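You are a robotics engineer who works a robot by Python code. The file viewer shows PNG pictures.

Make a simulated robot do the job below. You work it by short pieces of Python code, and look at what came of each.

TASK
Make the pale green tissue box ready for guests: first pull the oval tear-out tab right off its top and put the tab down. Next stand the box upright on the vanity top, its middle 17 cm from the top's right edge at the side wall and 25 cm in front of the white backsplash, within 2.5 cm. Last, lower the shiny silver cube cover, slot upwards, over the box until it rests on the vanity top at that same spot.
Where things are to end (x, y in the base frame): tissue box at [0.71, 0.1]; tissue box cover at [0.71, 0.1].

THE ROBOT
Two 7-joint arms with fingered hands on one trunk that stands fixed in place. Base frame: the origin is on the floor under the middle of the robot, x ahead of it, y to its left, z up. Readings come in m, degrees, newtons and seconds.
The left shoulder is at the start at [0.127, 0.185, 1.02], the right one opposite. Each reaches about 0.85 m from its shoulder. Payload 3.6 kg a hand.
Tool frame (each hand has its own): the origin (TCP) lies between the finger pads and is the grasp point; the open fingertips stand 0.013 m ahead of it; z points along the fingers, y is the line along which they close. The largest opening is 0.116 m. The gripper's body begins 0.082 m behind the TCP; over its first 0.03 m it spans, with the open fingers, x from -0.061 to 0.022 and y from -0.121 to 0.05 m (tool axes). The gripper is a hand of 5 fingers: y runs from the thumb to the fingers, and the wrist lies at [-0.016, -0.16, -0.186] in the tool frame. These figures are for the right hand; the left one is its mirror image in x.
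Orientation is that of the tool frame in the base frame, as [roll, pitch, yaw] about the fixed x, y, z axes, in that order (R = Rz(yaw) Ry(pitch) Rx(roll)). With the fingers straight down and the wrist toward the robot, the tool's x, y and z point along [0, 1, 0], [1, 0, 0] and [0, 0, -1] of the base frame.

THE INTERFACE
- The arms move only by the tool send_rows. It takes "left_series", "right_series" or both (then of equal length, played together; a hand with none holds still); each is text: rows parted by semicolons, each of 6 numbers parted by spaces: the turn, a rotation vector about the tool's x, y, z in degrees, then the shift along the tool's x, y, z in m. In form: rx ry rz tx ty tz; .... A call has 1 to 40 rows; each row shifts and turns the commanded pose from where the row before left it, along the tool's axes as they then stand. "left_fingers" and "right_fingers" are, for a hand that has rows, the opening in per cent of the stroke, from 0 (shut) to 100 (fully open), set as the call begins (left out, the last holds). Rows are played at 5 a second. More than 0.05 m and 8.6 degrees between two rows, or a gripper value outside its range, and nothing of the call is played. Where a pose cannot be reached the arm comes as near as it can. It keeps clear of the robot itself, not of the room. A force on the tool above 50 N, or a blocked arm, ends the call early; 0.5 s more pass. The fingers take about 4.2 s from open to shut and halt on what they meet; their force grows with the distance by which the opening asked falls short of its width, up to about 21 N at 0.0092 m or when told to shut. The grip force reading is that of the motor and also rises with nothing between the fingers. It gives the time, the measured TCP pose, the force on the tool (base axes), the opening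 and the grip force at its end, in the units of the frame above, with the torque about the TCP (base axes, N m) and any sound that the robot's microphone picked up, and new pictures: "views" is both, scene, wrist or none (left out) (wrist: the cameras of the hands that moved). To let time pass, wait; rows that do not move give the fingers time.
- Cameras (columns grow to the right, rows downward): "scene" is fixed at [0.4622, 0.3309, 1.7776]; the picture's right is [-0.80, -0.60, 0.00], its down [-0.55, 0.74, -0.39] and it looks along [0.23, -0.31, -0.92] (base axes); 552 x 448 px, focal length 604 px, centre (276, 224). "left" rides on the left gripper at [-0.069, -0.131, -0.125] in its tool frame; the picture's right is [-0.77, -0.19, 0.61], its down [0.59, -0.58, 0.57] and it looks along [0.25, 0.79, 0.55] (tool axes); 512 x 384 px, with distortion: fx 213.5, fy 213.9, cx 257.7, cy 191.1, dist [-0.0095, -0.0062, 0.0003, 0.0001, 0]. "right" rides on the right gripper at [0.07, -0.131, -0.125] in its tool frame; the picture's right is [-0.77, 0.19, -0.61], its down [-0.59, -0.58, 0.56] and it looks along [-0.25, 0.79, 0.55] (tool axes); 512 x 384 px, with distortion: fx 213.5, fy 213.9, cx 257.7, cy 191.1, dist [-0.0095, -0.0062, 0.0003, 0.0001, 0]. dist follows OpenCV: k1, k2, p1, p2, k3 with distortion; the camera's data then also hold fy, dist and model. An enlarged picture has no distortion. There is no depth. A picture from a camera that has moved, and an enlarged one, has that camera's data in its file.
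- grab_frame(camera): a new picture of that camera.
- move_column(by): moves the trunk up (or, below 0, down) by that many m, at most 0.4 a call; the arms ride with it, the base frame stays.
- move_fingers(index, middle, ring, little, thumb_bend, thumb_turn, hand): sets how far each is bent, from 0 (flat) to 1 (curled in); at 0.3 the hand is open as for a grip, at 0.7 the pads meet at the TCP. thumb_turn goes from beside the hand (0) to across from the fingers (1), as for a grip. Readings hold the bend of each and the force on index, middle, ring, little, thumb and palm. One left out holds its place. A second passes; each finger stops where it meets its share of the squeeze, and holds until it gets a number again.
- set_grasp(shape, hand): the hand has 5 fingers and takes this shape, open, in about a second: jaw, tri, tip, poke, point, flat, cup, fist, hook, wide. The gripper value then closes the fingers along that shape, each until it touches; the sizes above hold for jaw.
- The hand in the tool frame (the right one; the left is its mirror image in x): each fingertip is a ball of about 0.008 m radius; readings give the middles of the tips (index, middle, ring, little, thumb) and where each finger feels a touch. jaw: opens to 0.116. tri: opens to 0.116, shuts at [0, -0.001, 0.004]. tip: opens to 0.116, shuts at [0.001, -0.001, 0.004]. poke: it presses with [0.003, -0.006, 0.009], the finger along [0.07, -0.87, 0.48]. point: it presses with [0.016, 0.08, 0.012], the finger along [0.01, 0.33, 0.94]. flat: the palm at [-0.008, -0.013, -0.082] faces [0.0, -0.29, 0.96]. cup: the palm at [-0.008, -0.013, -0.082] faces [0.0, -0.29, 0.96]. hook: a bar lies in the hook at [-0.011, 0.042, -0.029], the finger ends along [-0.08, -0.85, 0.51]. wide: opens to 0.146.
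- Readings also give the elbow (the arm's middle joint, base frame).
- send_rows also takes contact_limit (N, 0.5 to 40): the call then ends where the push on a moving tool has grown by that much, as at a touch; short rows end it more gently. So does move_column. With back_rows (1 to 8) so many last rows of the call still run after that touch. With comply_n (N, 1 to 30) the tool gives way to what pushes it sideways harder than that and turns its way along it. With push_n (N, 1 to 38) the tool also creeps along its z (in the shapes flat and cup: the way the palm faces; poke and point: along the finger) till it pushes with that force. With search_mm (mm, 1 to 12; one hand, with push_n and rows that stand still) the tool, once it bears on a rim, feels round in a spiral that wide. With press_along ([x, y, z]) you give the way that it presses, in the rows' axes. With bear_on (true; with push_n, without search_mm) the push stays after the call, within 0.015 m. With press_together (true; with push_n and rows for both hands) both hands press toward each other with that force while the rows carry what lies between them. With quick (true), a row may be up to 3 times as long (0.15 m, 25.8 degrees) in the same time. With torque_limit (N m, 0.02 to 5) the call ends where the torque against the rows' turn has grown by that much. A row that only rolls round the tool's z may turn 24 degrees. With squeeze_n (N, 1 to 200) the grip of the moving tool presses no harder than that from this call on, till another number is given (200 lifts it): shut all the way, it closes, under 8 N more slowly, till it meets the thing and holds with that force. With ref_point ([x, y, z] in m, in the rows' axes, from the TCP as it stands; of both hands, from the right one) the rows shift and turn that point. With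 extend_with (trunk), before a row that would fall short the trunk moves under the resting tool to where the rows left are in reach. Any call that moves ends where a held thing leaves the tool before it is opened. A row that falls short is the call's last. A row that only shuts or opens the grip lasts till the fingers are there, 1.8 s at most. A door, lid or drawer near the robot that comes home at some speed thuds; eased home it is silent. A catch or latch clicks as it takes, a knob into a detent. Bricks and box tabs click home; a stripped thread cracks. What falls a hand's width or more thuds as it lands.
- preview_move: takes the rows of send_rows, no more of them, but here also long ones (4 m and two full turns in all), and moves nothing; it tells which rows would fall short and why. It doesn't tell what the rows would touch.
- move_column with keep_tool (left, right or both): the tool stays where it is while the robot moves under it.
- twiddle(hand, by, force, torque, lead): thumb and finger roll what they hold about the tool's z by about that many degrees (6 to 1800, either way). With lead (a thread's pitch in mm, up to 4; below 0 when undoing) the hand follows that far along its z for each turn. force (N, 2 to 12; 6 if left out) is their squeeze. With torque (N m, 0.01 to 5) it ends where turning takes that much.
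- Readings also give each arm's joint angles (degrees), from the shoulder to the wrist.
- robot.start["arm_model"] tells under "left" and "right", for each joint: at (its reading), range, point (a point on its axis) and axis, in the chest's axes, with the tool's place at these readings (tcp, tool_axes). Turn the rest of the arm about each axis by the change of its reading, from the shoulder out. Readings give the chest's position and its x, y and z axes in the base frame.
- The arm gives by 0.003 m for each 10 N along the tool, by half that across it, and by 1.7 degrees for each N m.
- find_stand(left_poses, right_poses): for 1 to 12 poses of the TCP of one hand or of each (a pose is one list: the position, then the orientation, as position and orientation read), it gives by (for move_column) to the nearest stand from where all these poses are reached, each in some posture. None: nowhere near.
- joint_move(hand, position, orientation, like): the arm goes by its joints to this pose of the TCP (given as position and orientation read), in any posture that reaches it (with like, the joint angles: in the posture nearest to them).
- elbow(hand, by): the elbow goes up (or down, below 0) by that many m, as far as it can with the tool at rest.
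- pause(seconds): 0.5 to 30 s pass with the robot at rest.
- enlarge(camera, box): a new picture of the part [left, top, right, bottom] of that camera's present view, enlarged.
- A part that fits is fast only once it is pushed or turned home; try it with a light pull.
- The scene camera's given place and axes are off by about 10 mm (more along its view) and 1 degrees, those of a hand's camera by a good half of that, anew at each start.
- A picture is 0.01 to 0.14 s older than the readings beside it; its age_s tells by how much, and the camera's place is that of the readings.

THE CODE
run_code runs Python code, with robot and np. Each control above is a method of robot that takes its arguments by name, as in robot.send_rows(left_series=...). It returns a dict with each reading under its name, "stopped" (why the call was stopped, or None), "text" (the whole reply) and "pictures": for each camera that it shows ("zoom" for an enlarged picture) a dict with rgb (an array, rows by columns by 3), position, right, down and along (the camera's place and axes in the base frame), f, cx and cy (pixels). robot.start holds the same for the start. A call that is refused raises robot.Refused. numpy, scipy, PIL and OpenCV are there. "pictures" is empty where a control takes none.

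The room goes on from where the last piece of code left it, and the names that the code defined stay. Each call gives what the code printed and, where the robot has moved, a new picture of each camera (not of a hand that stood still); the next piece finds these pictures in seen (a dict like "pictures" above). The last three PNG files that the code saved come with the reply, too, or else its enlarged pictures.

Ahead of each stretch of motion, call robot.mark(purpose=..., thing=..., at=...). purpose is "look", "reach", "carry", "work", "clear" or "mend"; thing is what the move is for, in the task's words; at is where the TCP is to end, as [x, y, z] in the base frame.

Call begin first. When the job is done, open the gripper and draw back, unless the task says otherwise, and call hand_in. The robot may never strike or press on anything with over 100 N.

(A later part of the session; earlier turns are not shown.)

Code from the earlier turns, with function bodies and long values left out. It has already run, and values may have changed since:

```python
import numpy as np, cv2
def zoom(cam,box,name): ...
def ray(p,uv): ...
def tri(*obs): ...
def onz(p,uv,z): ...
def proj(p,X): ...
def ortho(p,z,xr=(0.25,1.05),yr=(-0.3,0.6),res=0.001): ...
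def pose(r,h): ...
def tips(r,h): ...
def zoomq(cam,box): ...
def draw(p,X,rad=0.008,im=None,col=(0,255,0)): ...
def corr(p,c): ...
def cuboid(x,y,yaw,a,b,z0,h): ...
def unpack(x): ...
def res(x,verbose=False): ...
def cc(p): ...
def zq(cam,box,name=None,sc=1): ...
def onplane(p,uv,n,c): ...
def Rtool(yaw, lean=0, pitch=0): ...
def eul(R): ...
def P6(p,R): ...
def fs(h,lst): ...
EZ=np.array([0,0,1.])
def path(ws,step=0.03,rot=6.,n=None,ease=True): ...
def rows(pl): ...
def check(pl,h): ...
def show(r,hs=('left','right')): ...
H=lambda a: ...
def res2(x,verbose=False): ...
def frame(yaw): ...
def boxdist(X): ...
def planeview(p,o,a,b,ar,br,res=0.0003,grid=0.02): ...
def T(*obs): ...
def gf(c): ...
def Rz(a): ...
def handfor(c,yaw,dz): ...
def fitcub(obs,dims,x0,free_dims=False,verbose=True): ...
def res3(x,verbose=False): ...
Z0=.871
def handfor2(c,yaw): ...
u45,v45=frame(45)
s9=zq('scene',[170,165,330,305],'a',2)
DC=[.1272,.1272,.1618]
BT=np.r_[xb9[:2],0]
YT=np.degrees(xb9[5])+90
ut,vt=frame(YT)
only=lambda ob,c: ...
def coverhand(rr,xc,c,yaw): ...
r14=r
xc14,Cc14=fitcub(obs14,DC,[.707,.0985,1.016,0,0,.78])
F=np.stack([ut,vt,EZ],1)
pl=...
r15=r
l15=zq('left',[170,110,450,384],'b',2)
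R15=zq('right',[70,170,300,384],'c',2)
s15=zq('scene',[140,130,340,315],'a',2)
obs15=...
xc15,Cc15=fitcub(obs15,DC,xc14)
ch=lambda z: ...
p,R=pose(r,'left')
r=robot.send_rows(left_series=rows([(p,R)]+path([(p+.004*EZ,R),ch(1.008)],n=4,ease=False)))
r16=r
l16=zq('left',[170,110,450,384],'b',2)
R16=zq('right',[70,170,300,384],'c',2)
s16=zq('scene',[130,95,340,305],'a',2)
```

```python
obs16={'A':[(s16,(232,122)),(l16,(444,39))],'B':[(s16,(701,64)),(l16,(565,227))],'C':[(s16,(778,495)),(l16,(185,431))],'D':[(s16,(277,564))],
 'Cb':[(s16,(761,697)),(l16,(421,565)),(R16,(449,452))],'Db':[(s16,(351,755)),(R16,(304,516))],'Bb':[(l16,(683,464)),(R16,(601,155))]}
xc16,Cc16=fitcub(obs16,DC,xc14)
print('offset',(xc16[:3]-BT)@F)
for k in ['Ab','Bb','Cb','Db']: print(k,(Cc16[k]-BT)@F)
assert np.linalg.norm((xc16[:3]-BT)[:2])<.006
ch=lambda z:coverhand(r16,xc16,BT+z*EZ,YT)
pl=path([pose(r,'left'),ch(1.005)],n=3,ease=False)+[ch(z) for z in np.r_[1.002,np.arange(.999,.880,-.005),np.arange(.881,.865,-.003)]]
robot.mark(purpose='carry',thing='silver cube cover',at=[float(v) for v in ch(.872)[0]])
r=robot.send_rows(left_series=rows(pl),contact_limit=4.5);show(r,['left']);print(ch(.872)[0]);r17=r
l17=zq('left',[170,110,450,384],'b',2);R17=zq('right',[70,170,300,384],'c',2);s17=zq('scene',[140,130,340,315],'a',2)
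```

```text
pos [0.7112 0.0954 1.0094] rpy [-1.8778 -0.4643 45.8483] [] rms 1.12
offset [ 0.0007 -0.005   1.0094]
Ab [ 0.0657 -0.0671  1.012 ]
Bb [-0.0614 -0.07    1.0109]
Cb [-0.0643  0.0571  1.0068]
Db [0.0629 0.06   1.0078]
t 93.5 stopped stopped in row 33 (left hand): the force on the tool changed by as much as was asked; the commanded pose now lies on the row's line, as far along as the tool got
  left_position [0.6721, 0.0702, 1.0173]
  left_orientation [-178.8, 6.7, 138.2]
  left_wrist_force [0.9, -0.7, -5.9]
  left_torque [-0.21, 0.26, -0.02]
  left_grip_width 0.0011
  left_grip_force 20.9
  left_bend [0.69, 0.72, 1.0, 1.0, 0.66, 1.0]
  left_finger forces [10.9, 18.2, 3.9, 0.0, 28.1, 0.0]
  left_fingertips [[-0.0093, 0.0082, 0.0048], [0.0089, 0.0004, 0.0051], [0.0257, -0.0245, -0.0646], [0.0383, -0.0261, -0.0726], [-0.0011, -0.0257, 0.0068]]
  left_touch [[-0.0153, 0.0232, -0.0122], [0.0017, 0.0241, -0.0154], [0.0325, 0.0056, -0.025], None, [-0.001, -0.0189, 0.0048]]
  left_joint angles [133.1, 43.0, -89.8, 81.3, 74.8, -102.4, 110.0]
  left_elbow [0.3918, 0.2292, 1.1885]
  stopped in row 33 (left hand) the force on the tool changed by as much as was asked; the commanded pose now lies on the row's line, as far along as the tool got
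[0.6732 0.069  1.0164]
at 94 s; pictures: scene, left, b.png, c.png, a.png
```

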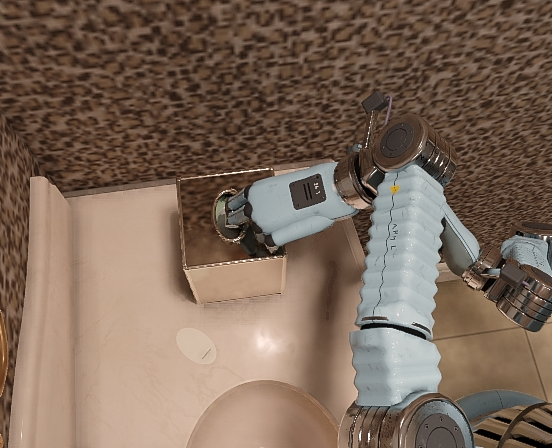

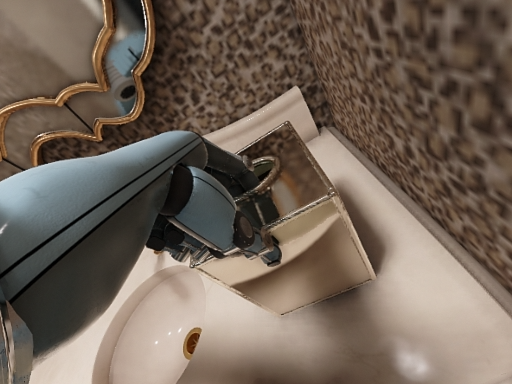

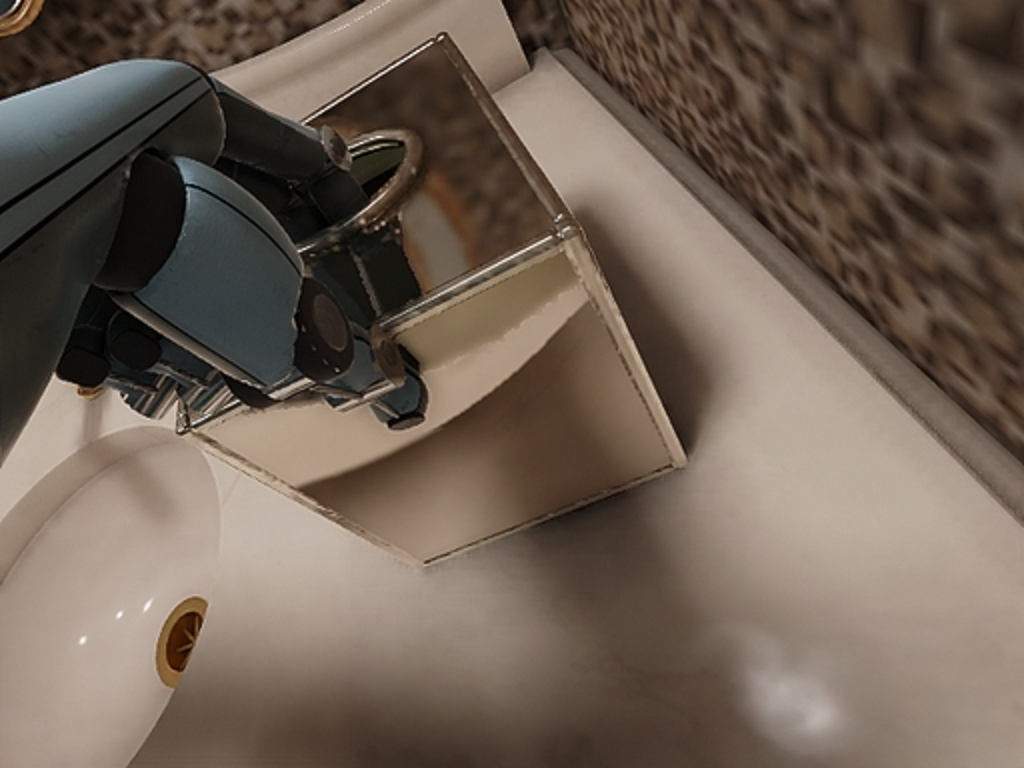

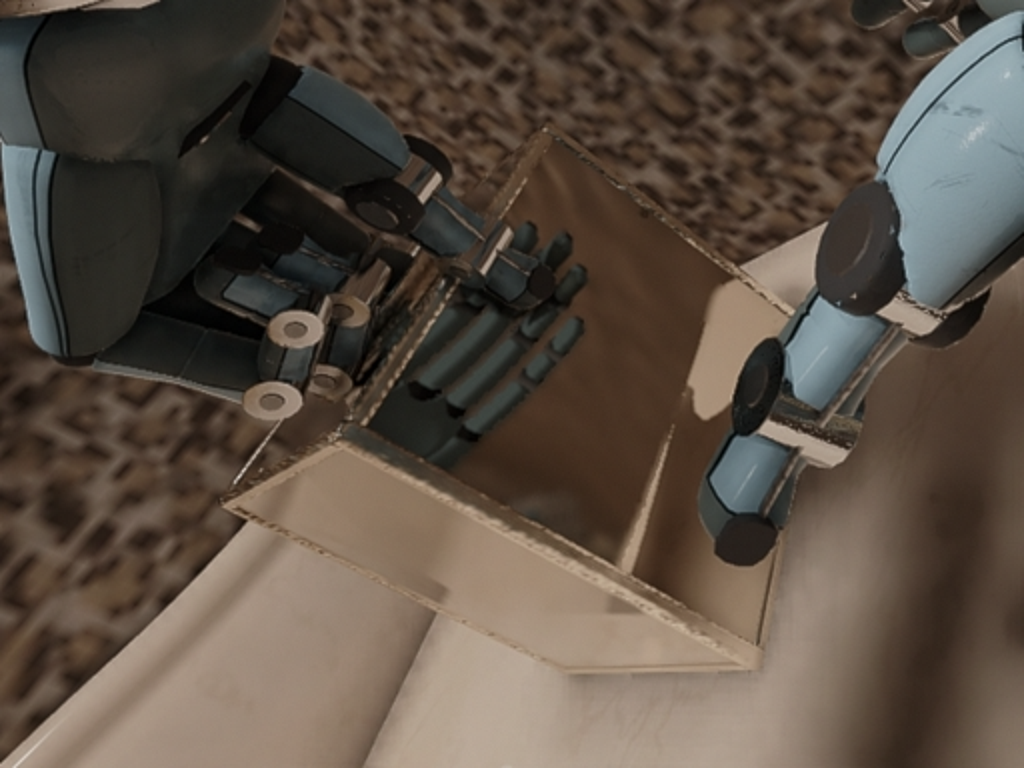

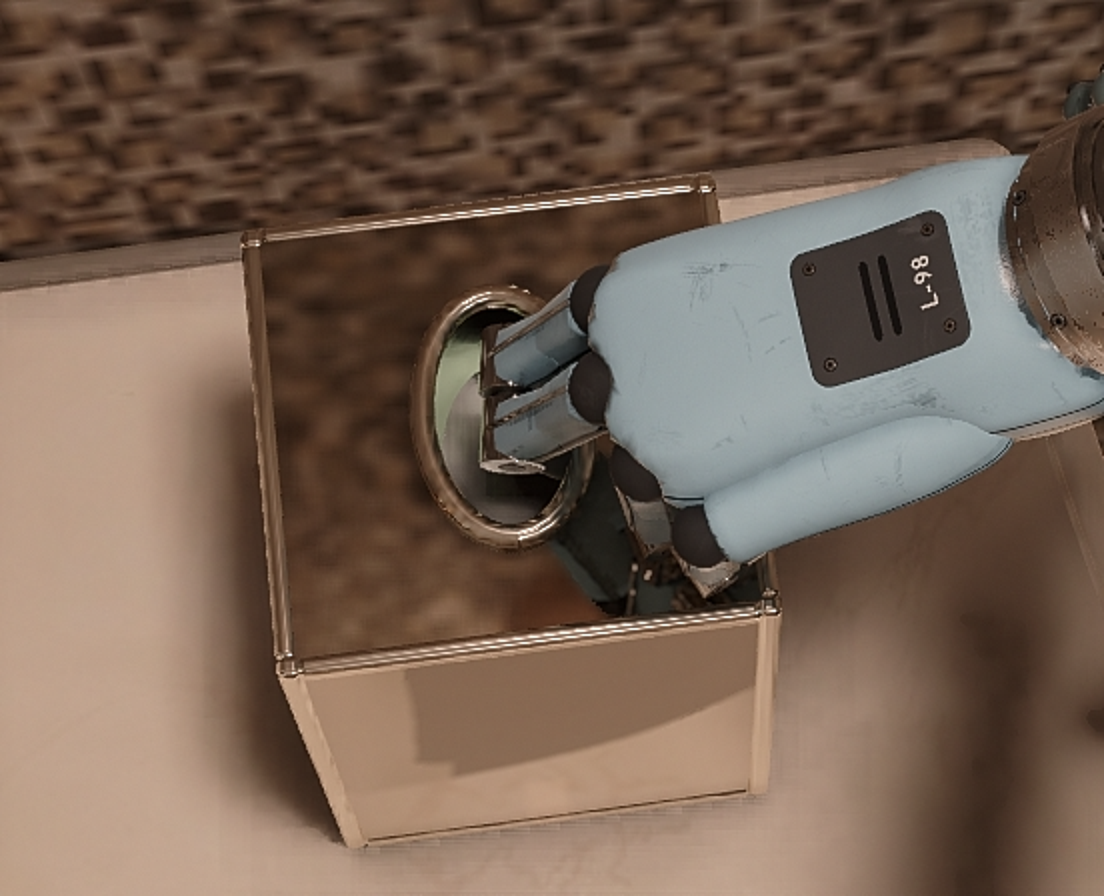

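```python
p,R=pose(r,'left')
home=np.array([.60,.22,1.14])
robot.mark(purpose='clear',thing='silver cube cover',at=[float(v) for v in home])
r=robot.send_rows(left_series=rows([(p,R),(p-.001*EZ,R),(p-.001*EZ,R)]),left_fingers=38);show(r,['left'])
print((tips(r,'left')-BT)@F)
```

```text
t 95.1 stopped None
  left_position [0.6696, 0.0666, 1.0205]
  left_orientation [-179.0, 6.4, 138.1]
  left_wrist_force [-2.7, -3.1, 7.0]
  left_torque [0.2, 0.19, -0.05]
  left_grip_width 0.0439
  left_grip_force 0.1
  left_bend [0.55, 0.55, 0.93, 0.96, 0.55, 1.0]
  left_finger forces [0.0, 0.0, 9.7, 0.0, 5.4, 0.0]
  left_fingertips [[-0.0092, 0.0296, 0.0045], [0.0085, 0.0296, 0.0037], [0.0265, -0.0263, -0.0479], [0.0365, -0.0291, -0.0607], [-0.0005, -0.0304, 0.0049]]
  left_touch [None, None, [0.0282, -0.0122, -0.0198], None, [-0.0025, -0.0145, -0.015]]
  left_joint angles [133.2, 42.5, -89.7, 80.8, 74.9, -102.7, 109.6]
  left_elbow [0.3946, 0.2244, 1.1845]
[[-0.019  -0.0043  1.0165]
 [-0.0201  0.0134  1.0154]
 [-0.0765  0.0337  1.0656]
 [-0.0798  0.0448  1.0772]
 [-0.0795  0.0007  1.0162]]
at 95 s; pictures: scene, left
```

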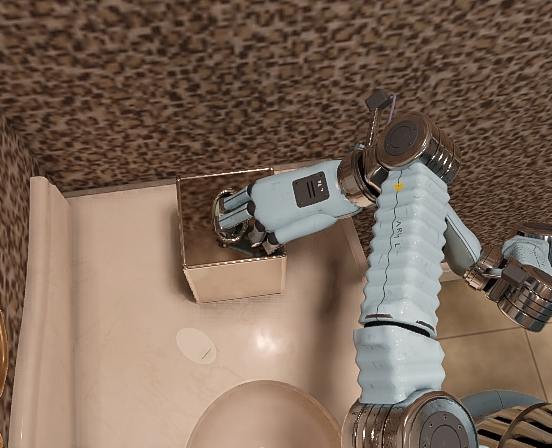

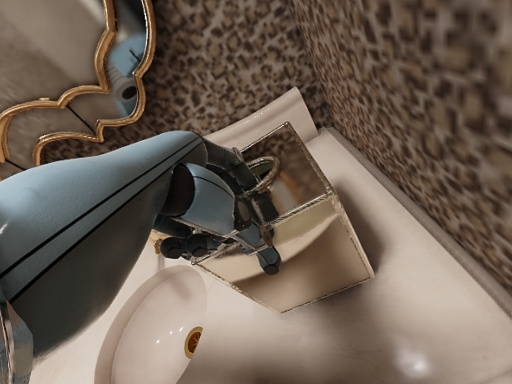

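```python
p,R=pose(r,'left')
r=robot.send_rows(left_series=rows([(p,R),(p+.006*EZ,R),(p+.0105*EZ-.002*vt,R)]),left_fingers=54);show(r,['left'])
tp=(tips(r,'left')-BT)@F;print(tp)
```

```text
t 96.7 stopped None
  left_position [0.6727, 0.0673, 1.0264]
  left_orientation [-178.8, 6.8, 138.0]
  left_wrist_force [0.4, -0.3, 0.8]
  left_torque [0.0, 0.02, 0.0]
  left_grip_width 0.0621
  left_grip_force 0.1
  left_bend [0.49, 0.49, 0.94, 0.96, 0.48, 1.0]
  left_finger forces [0.0, 0.1, 0.0, 0.0, 0.1, 0.1]
  left_fingertips [[-0.0089, 0.0381, 0.0042], [0.0085, 0.0391, 0.0046], [0.0274, -0.0254, -0.0506], [0.0365, -0.0291, -0.0607], [0.0012, -0.0391, 0.0051]]
  left_joint angles [133.6, 42.5, -89.2, 79.8, 74.8, -102.7, 108.7]
  left_elbow [0.3919, 0.223, 1.1886]
[[-0.0079 -0.0052  1.0225]
 [-0.0079  0.012   1.02  ]
 [-0.0727  0.0336  1.0739]
 [-0.0768  0.0436  1.0829]
 [-0.0856  0.0002  1.022 ]]
at 97 s; pictures: scene, left
```

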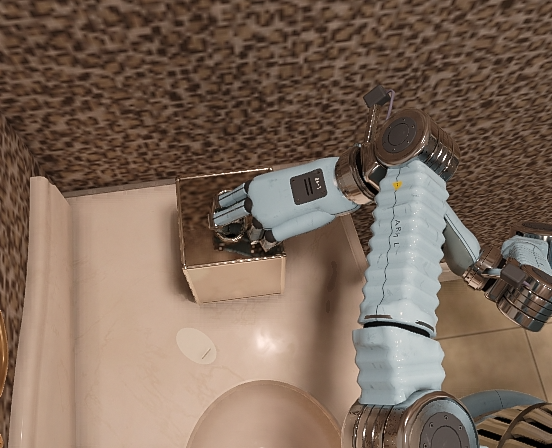

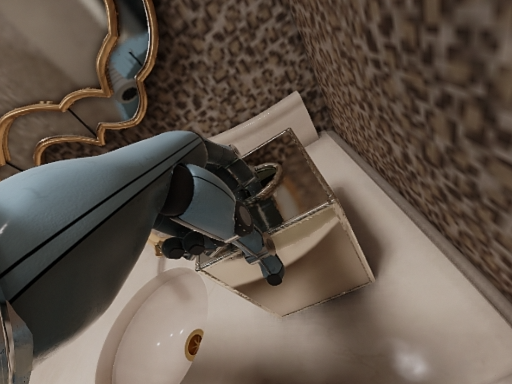

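```python
p,R=pose(r,'left');home=np.array([.57,.24,1.15])
pl=path([(p,R),(p+.04*EZ+.004*ut,R)],n=5)
pl2=path([pl[-1],(p+.085*EZ+.03*vt-.01*ut,Rtool(42,6)),(home,Rtool(15,5))],n=11)
pv=robot.preview_move(left_series=rows(pl+pl2[1:]));print(pv['text']);assert 'every row is in reach' in pv['text']
robot.mark(purpose='clear',thing='silver cube cover',at=[float(v) for v in home])
r=robot.send_rows(left_series=rows(pl));print(r['stopped'],r['left_position'],r['left_wrist_force'],r['left_finger forces'])
assert r['left_position'][2]>1.06 and max(r['left_finger forces'])<.5
r=robot.send_rows(left_series=rows(pl2),left_fingers=100);show(r);r18=r
l18=zq('left',[260,60,512,330],'b',2);R18=zq('right',[70,170,300,384],'c',2);s18=zq('scene',[140,130,340,315],'a',2)
```

```text
every row is in reach
left fingertips at the last pose, as now bent (base frame): [[0.61, 0.242, 1.147], [0.606, 0.259, 1.146], [0.537, 0.263, 1.199], [0.531, 0.274, 1.207], [0.532, 0.23, 1.146]]
None [0.6769, 0.0708, 1.0662] [-0.1, -0.2, 0.6] [0.1, 0.0, 0.0, 0.0, 0.0, 0.1]
t 100.9 stopped None
  left_position [0.5697, 0.239, 1.151]
  left_orientation [179.9, 5.2, 104.9]
  left_wrist_force [0.3, 0.7, -0.1]
  left_torque [0.01, 0.0, 0.04]
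  left_grip_width 0.116
  left_grip_force 0.0
  left_bend [0.3, 0.3, 0.94, 0.96, 0.3, 0.98]
  left_finger forces [0.0, 0.1, 0.0, 0.0, 0.1, 0.0]
  left_fingertips [[-0.0097, 0.066, 0.005], [0.0093, 0.0659, 0.0045], [0.0274, -0.0254, -0.0506], [0.0365, -0.0291, -0.0607], [0.0, -0.067, 0.0045]]
  left_joint angles [142.1, 87.8, -79.4, 103.5, 86.9, -91.3, 61.6]
  left_elbow [0.2467, 0.4219, 1.1909]
  right_position [0.5739, -0.03, 0.9897]
  right_orientation [-178.4, -84.7, 46.1]
  right_wrist_force [-0.2, -0.2, -0.2]
  right_torque [0.03, 0.03, -0.01]
  right_grip_width 0.1589
  right_grip_force 0.0
  right_bend [0.13, 0.13, 0.13, 0.22, 0.37, 1.0]
  right_finger forces [0.1, 0.1, 0.0, 0.0, 0.0, 0.0]
  right_fingertips [[0.012, 0.097, -0.0143], [-0.0103, 0.1053, -0.0081], [-0.0311, 0.0991, -0.0147], [-0.0504, 0.0729, -0.0278], [-0.0038, -0.0759, -0.0006]]
  right_joint angles [51.3, 21.4, -31.7, 142.8, -25.2, -96.9, 124.7]
  right_elbow [0.3244, -0.2501, 0.7744]
at 101 s; pictures: scene, left, b.png, c.png, a.png
```

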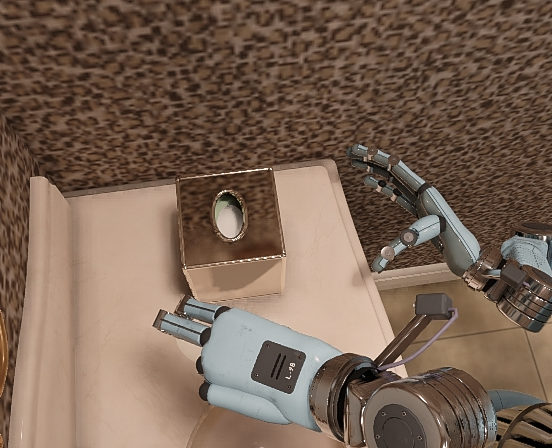

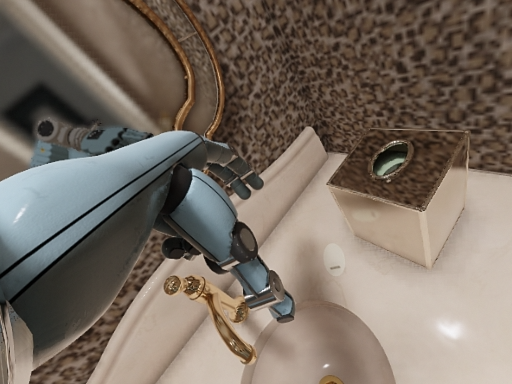

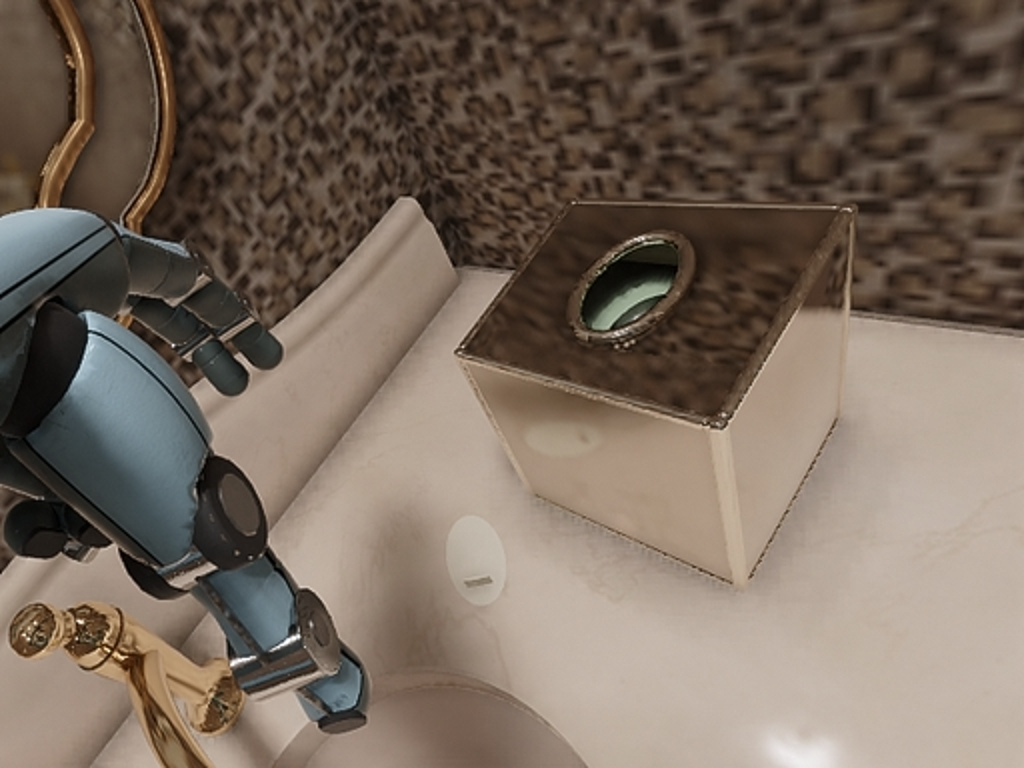

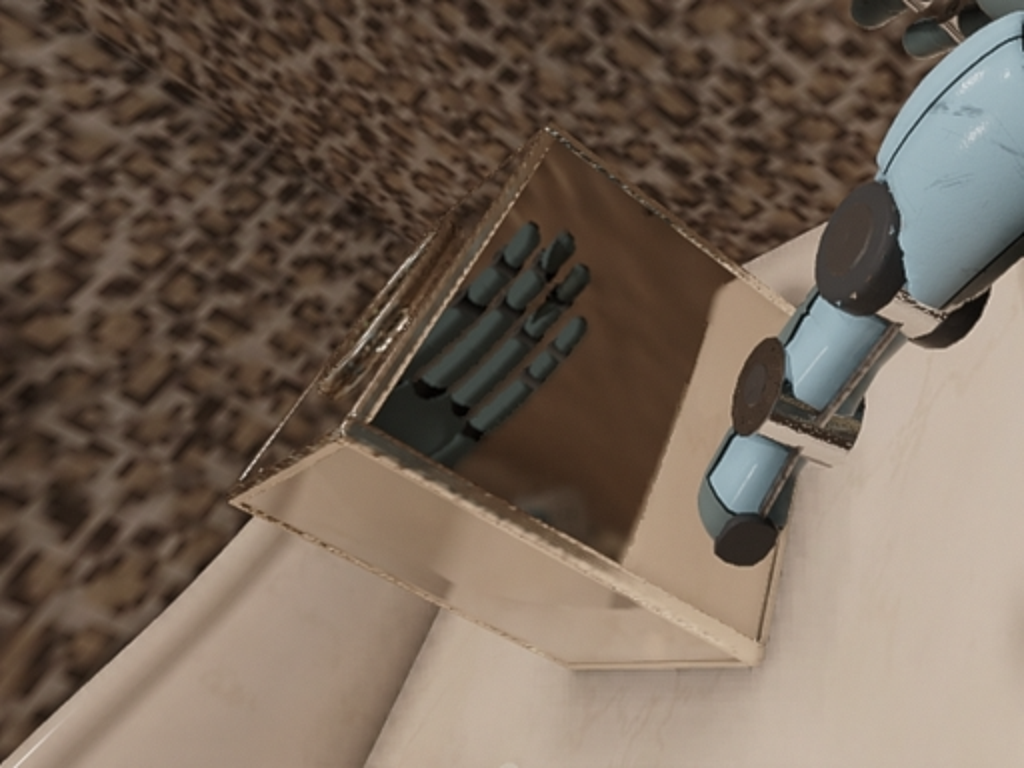

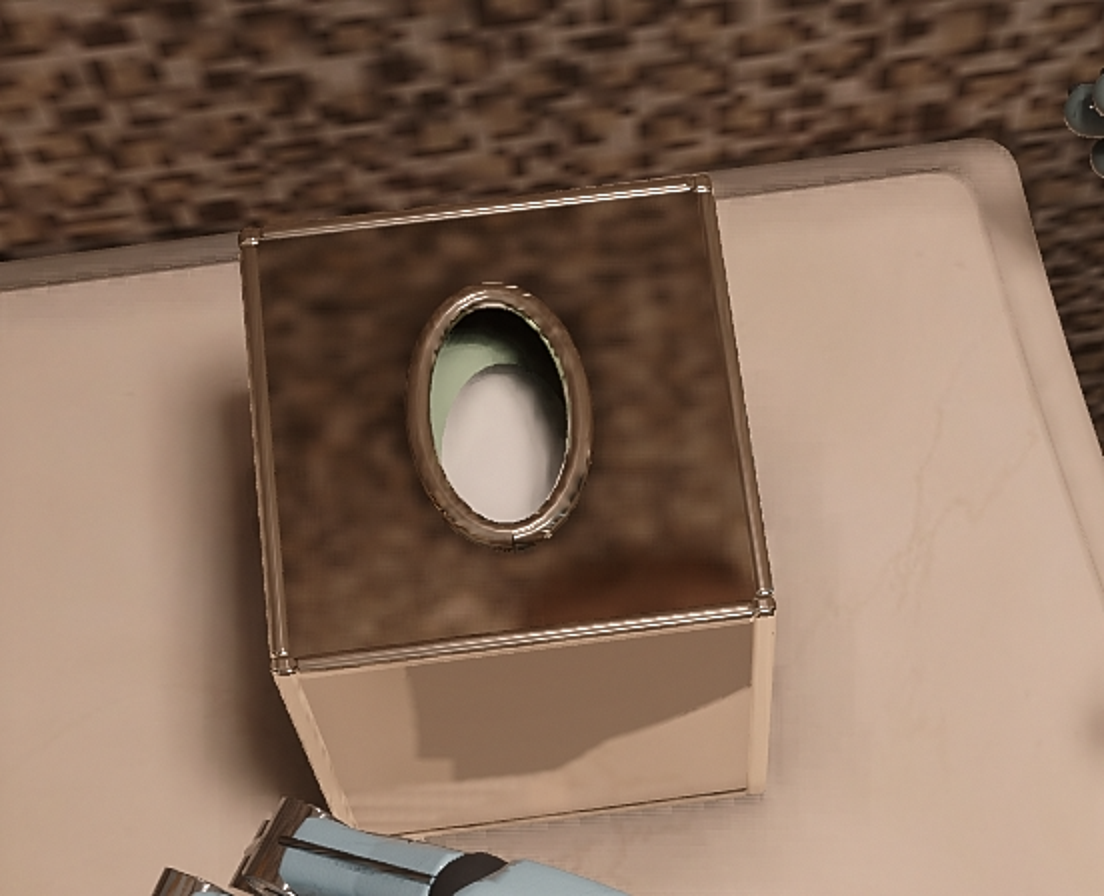

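```python
obs18={'A':[(s18,(250,238)),(l18,(574,205))],'B':[(s18,(701,184)),(l18,(849,211)),(R18,(548,133))],'C':[(s18,(764,607)),(l18,(718,421)),(R18,(350,431))],'D':[(s18,(284,666)),(l18,(461,353)),(R18,(235,501))],
'Cb':[(s18,(757,790)),(l18,(740,584)),(R18,(753,658))],'Db':[(l18,(535,492)),(R18,(573,666))],'Bb':[(l18,(837,417))]}
x,_=fitcub(obs18,DC,xc14)
sc=cc(gf('scene'))
bs=onz(sc,(75,320),Z0);ed=onz(cc(s18),H((100,249)),Z0-.015)
print('to target',np.linalg.norm(x[:2]-[.71,.1]),'backsplash',(bs-x[:3])@u45,'right edge',(x[:3]-ed)@v45)
print('box oval end',(onz(cc(s18),H((505,363)),.998)-BT)@F)
```

```text
pos [0.7055 0.0988 0.8733] rpy [ 0.3274  0.361  44.3342] [] rms 1.65
to target 0.004671365640148179 backsplash 0.25171415497754196 right edge 0.1647708196120645
box oval end [-0.002  -0.0335  0.998 ]
at 101 s; pictures: none, as the robot has not moved
```

Request:
hand_in()

```text
Handed in.
```

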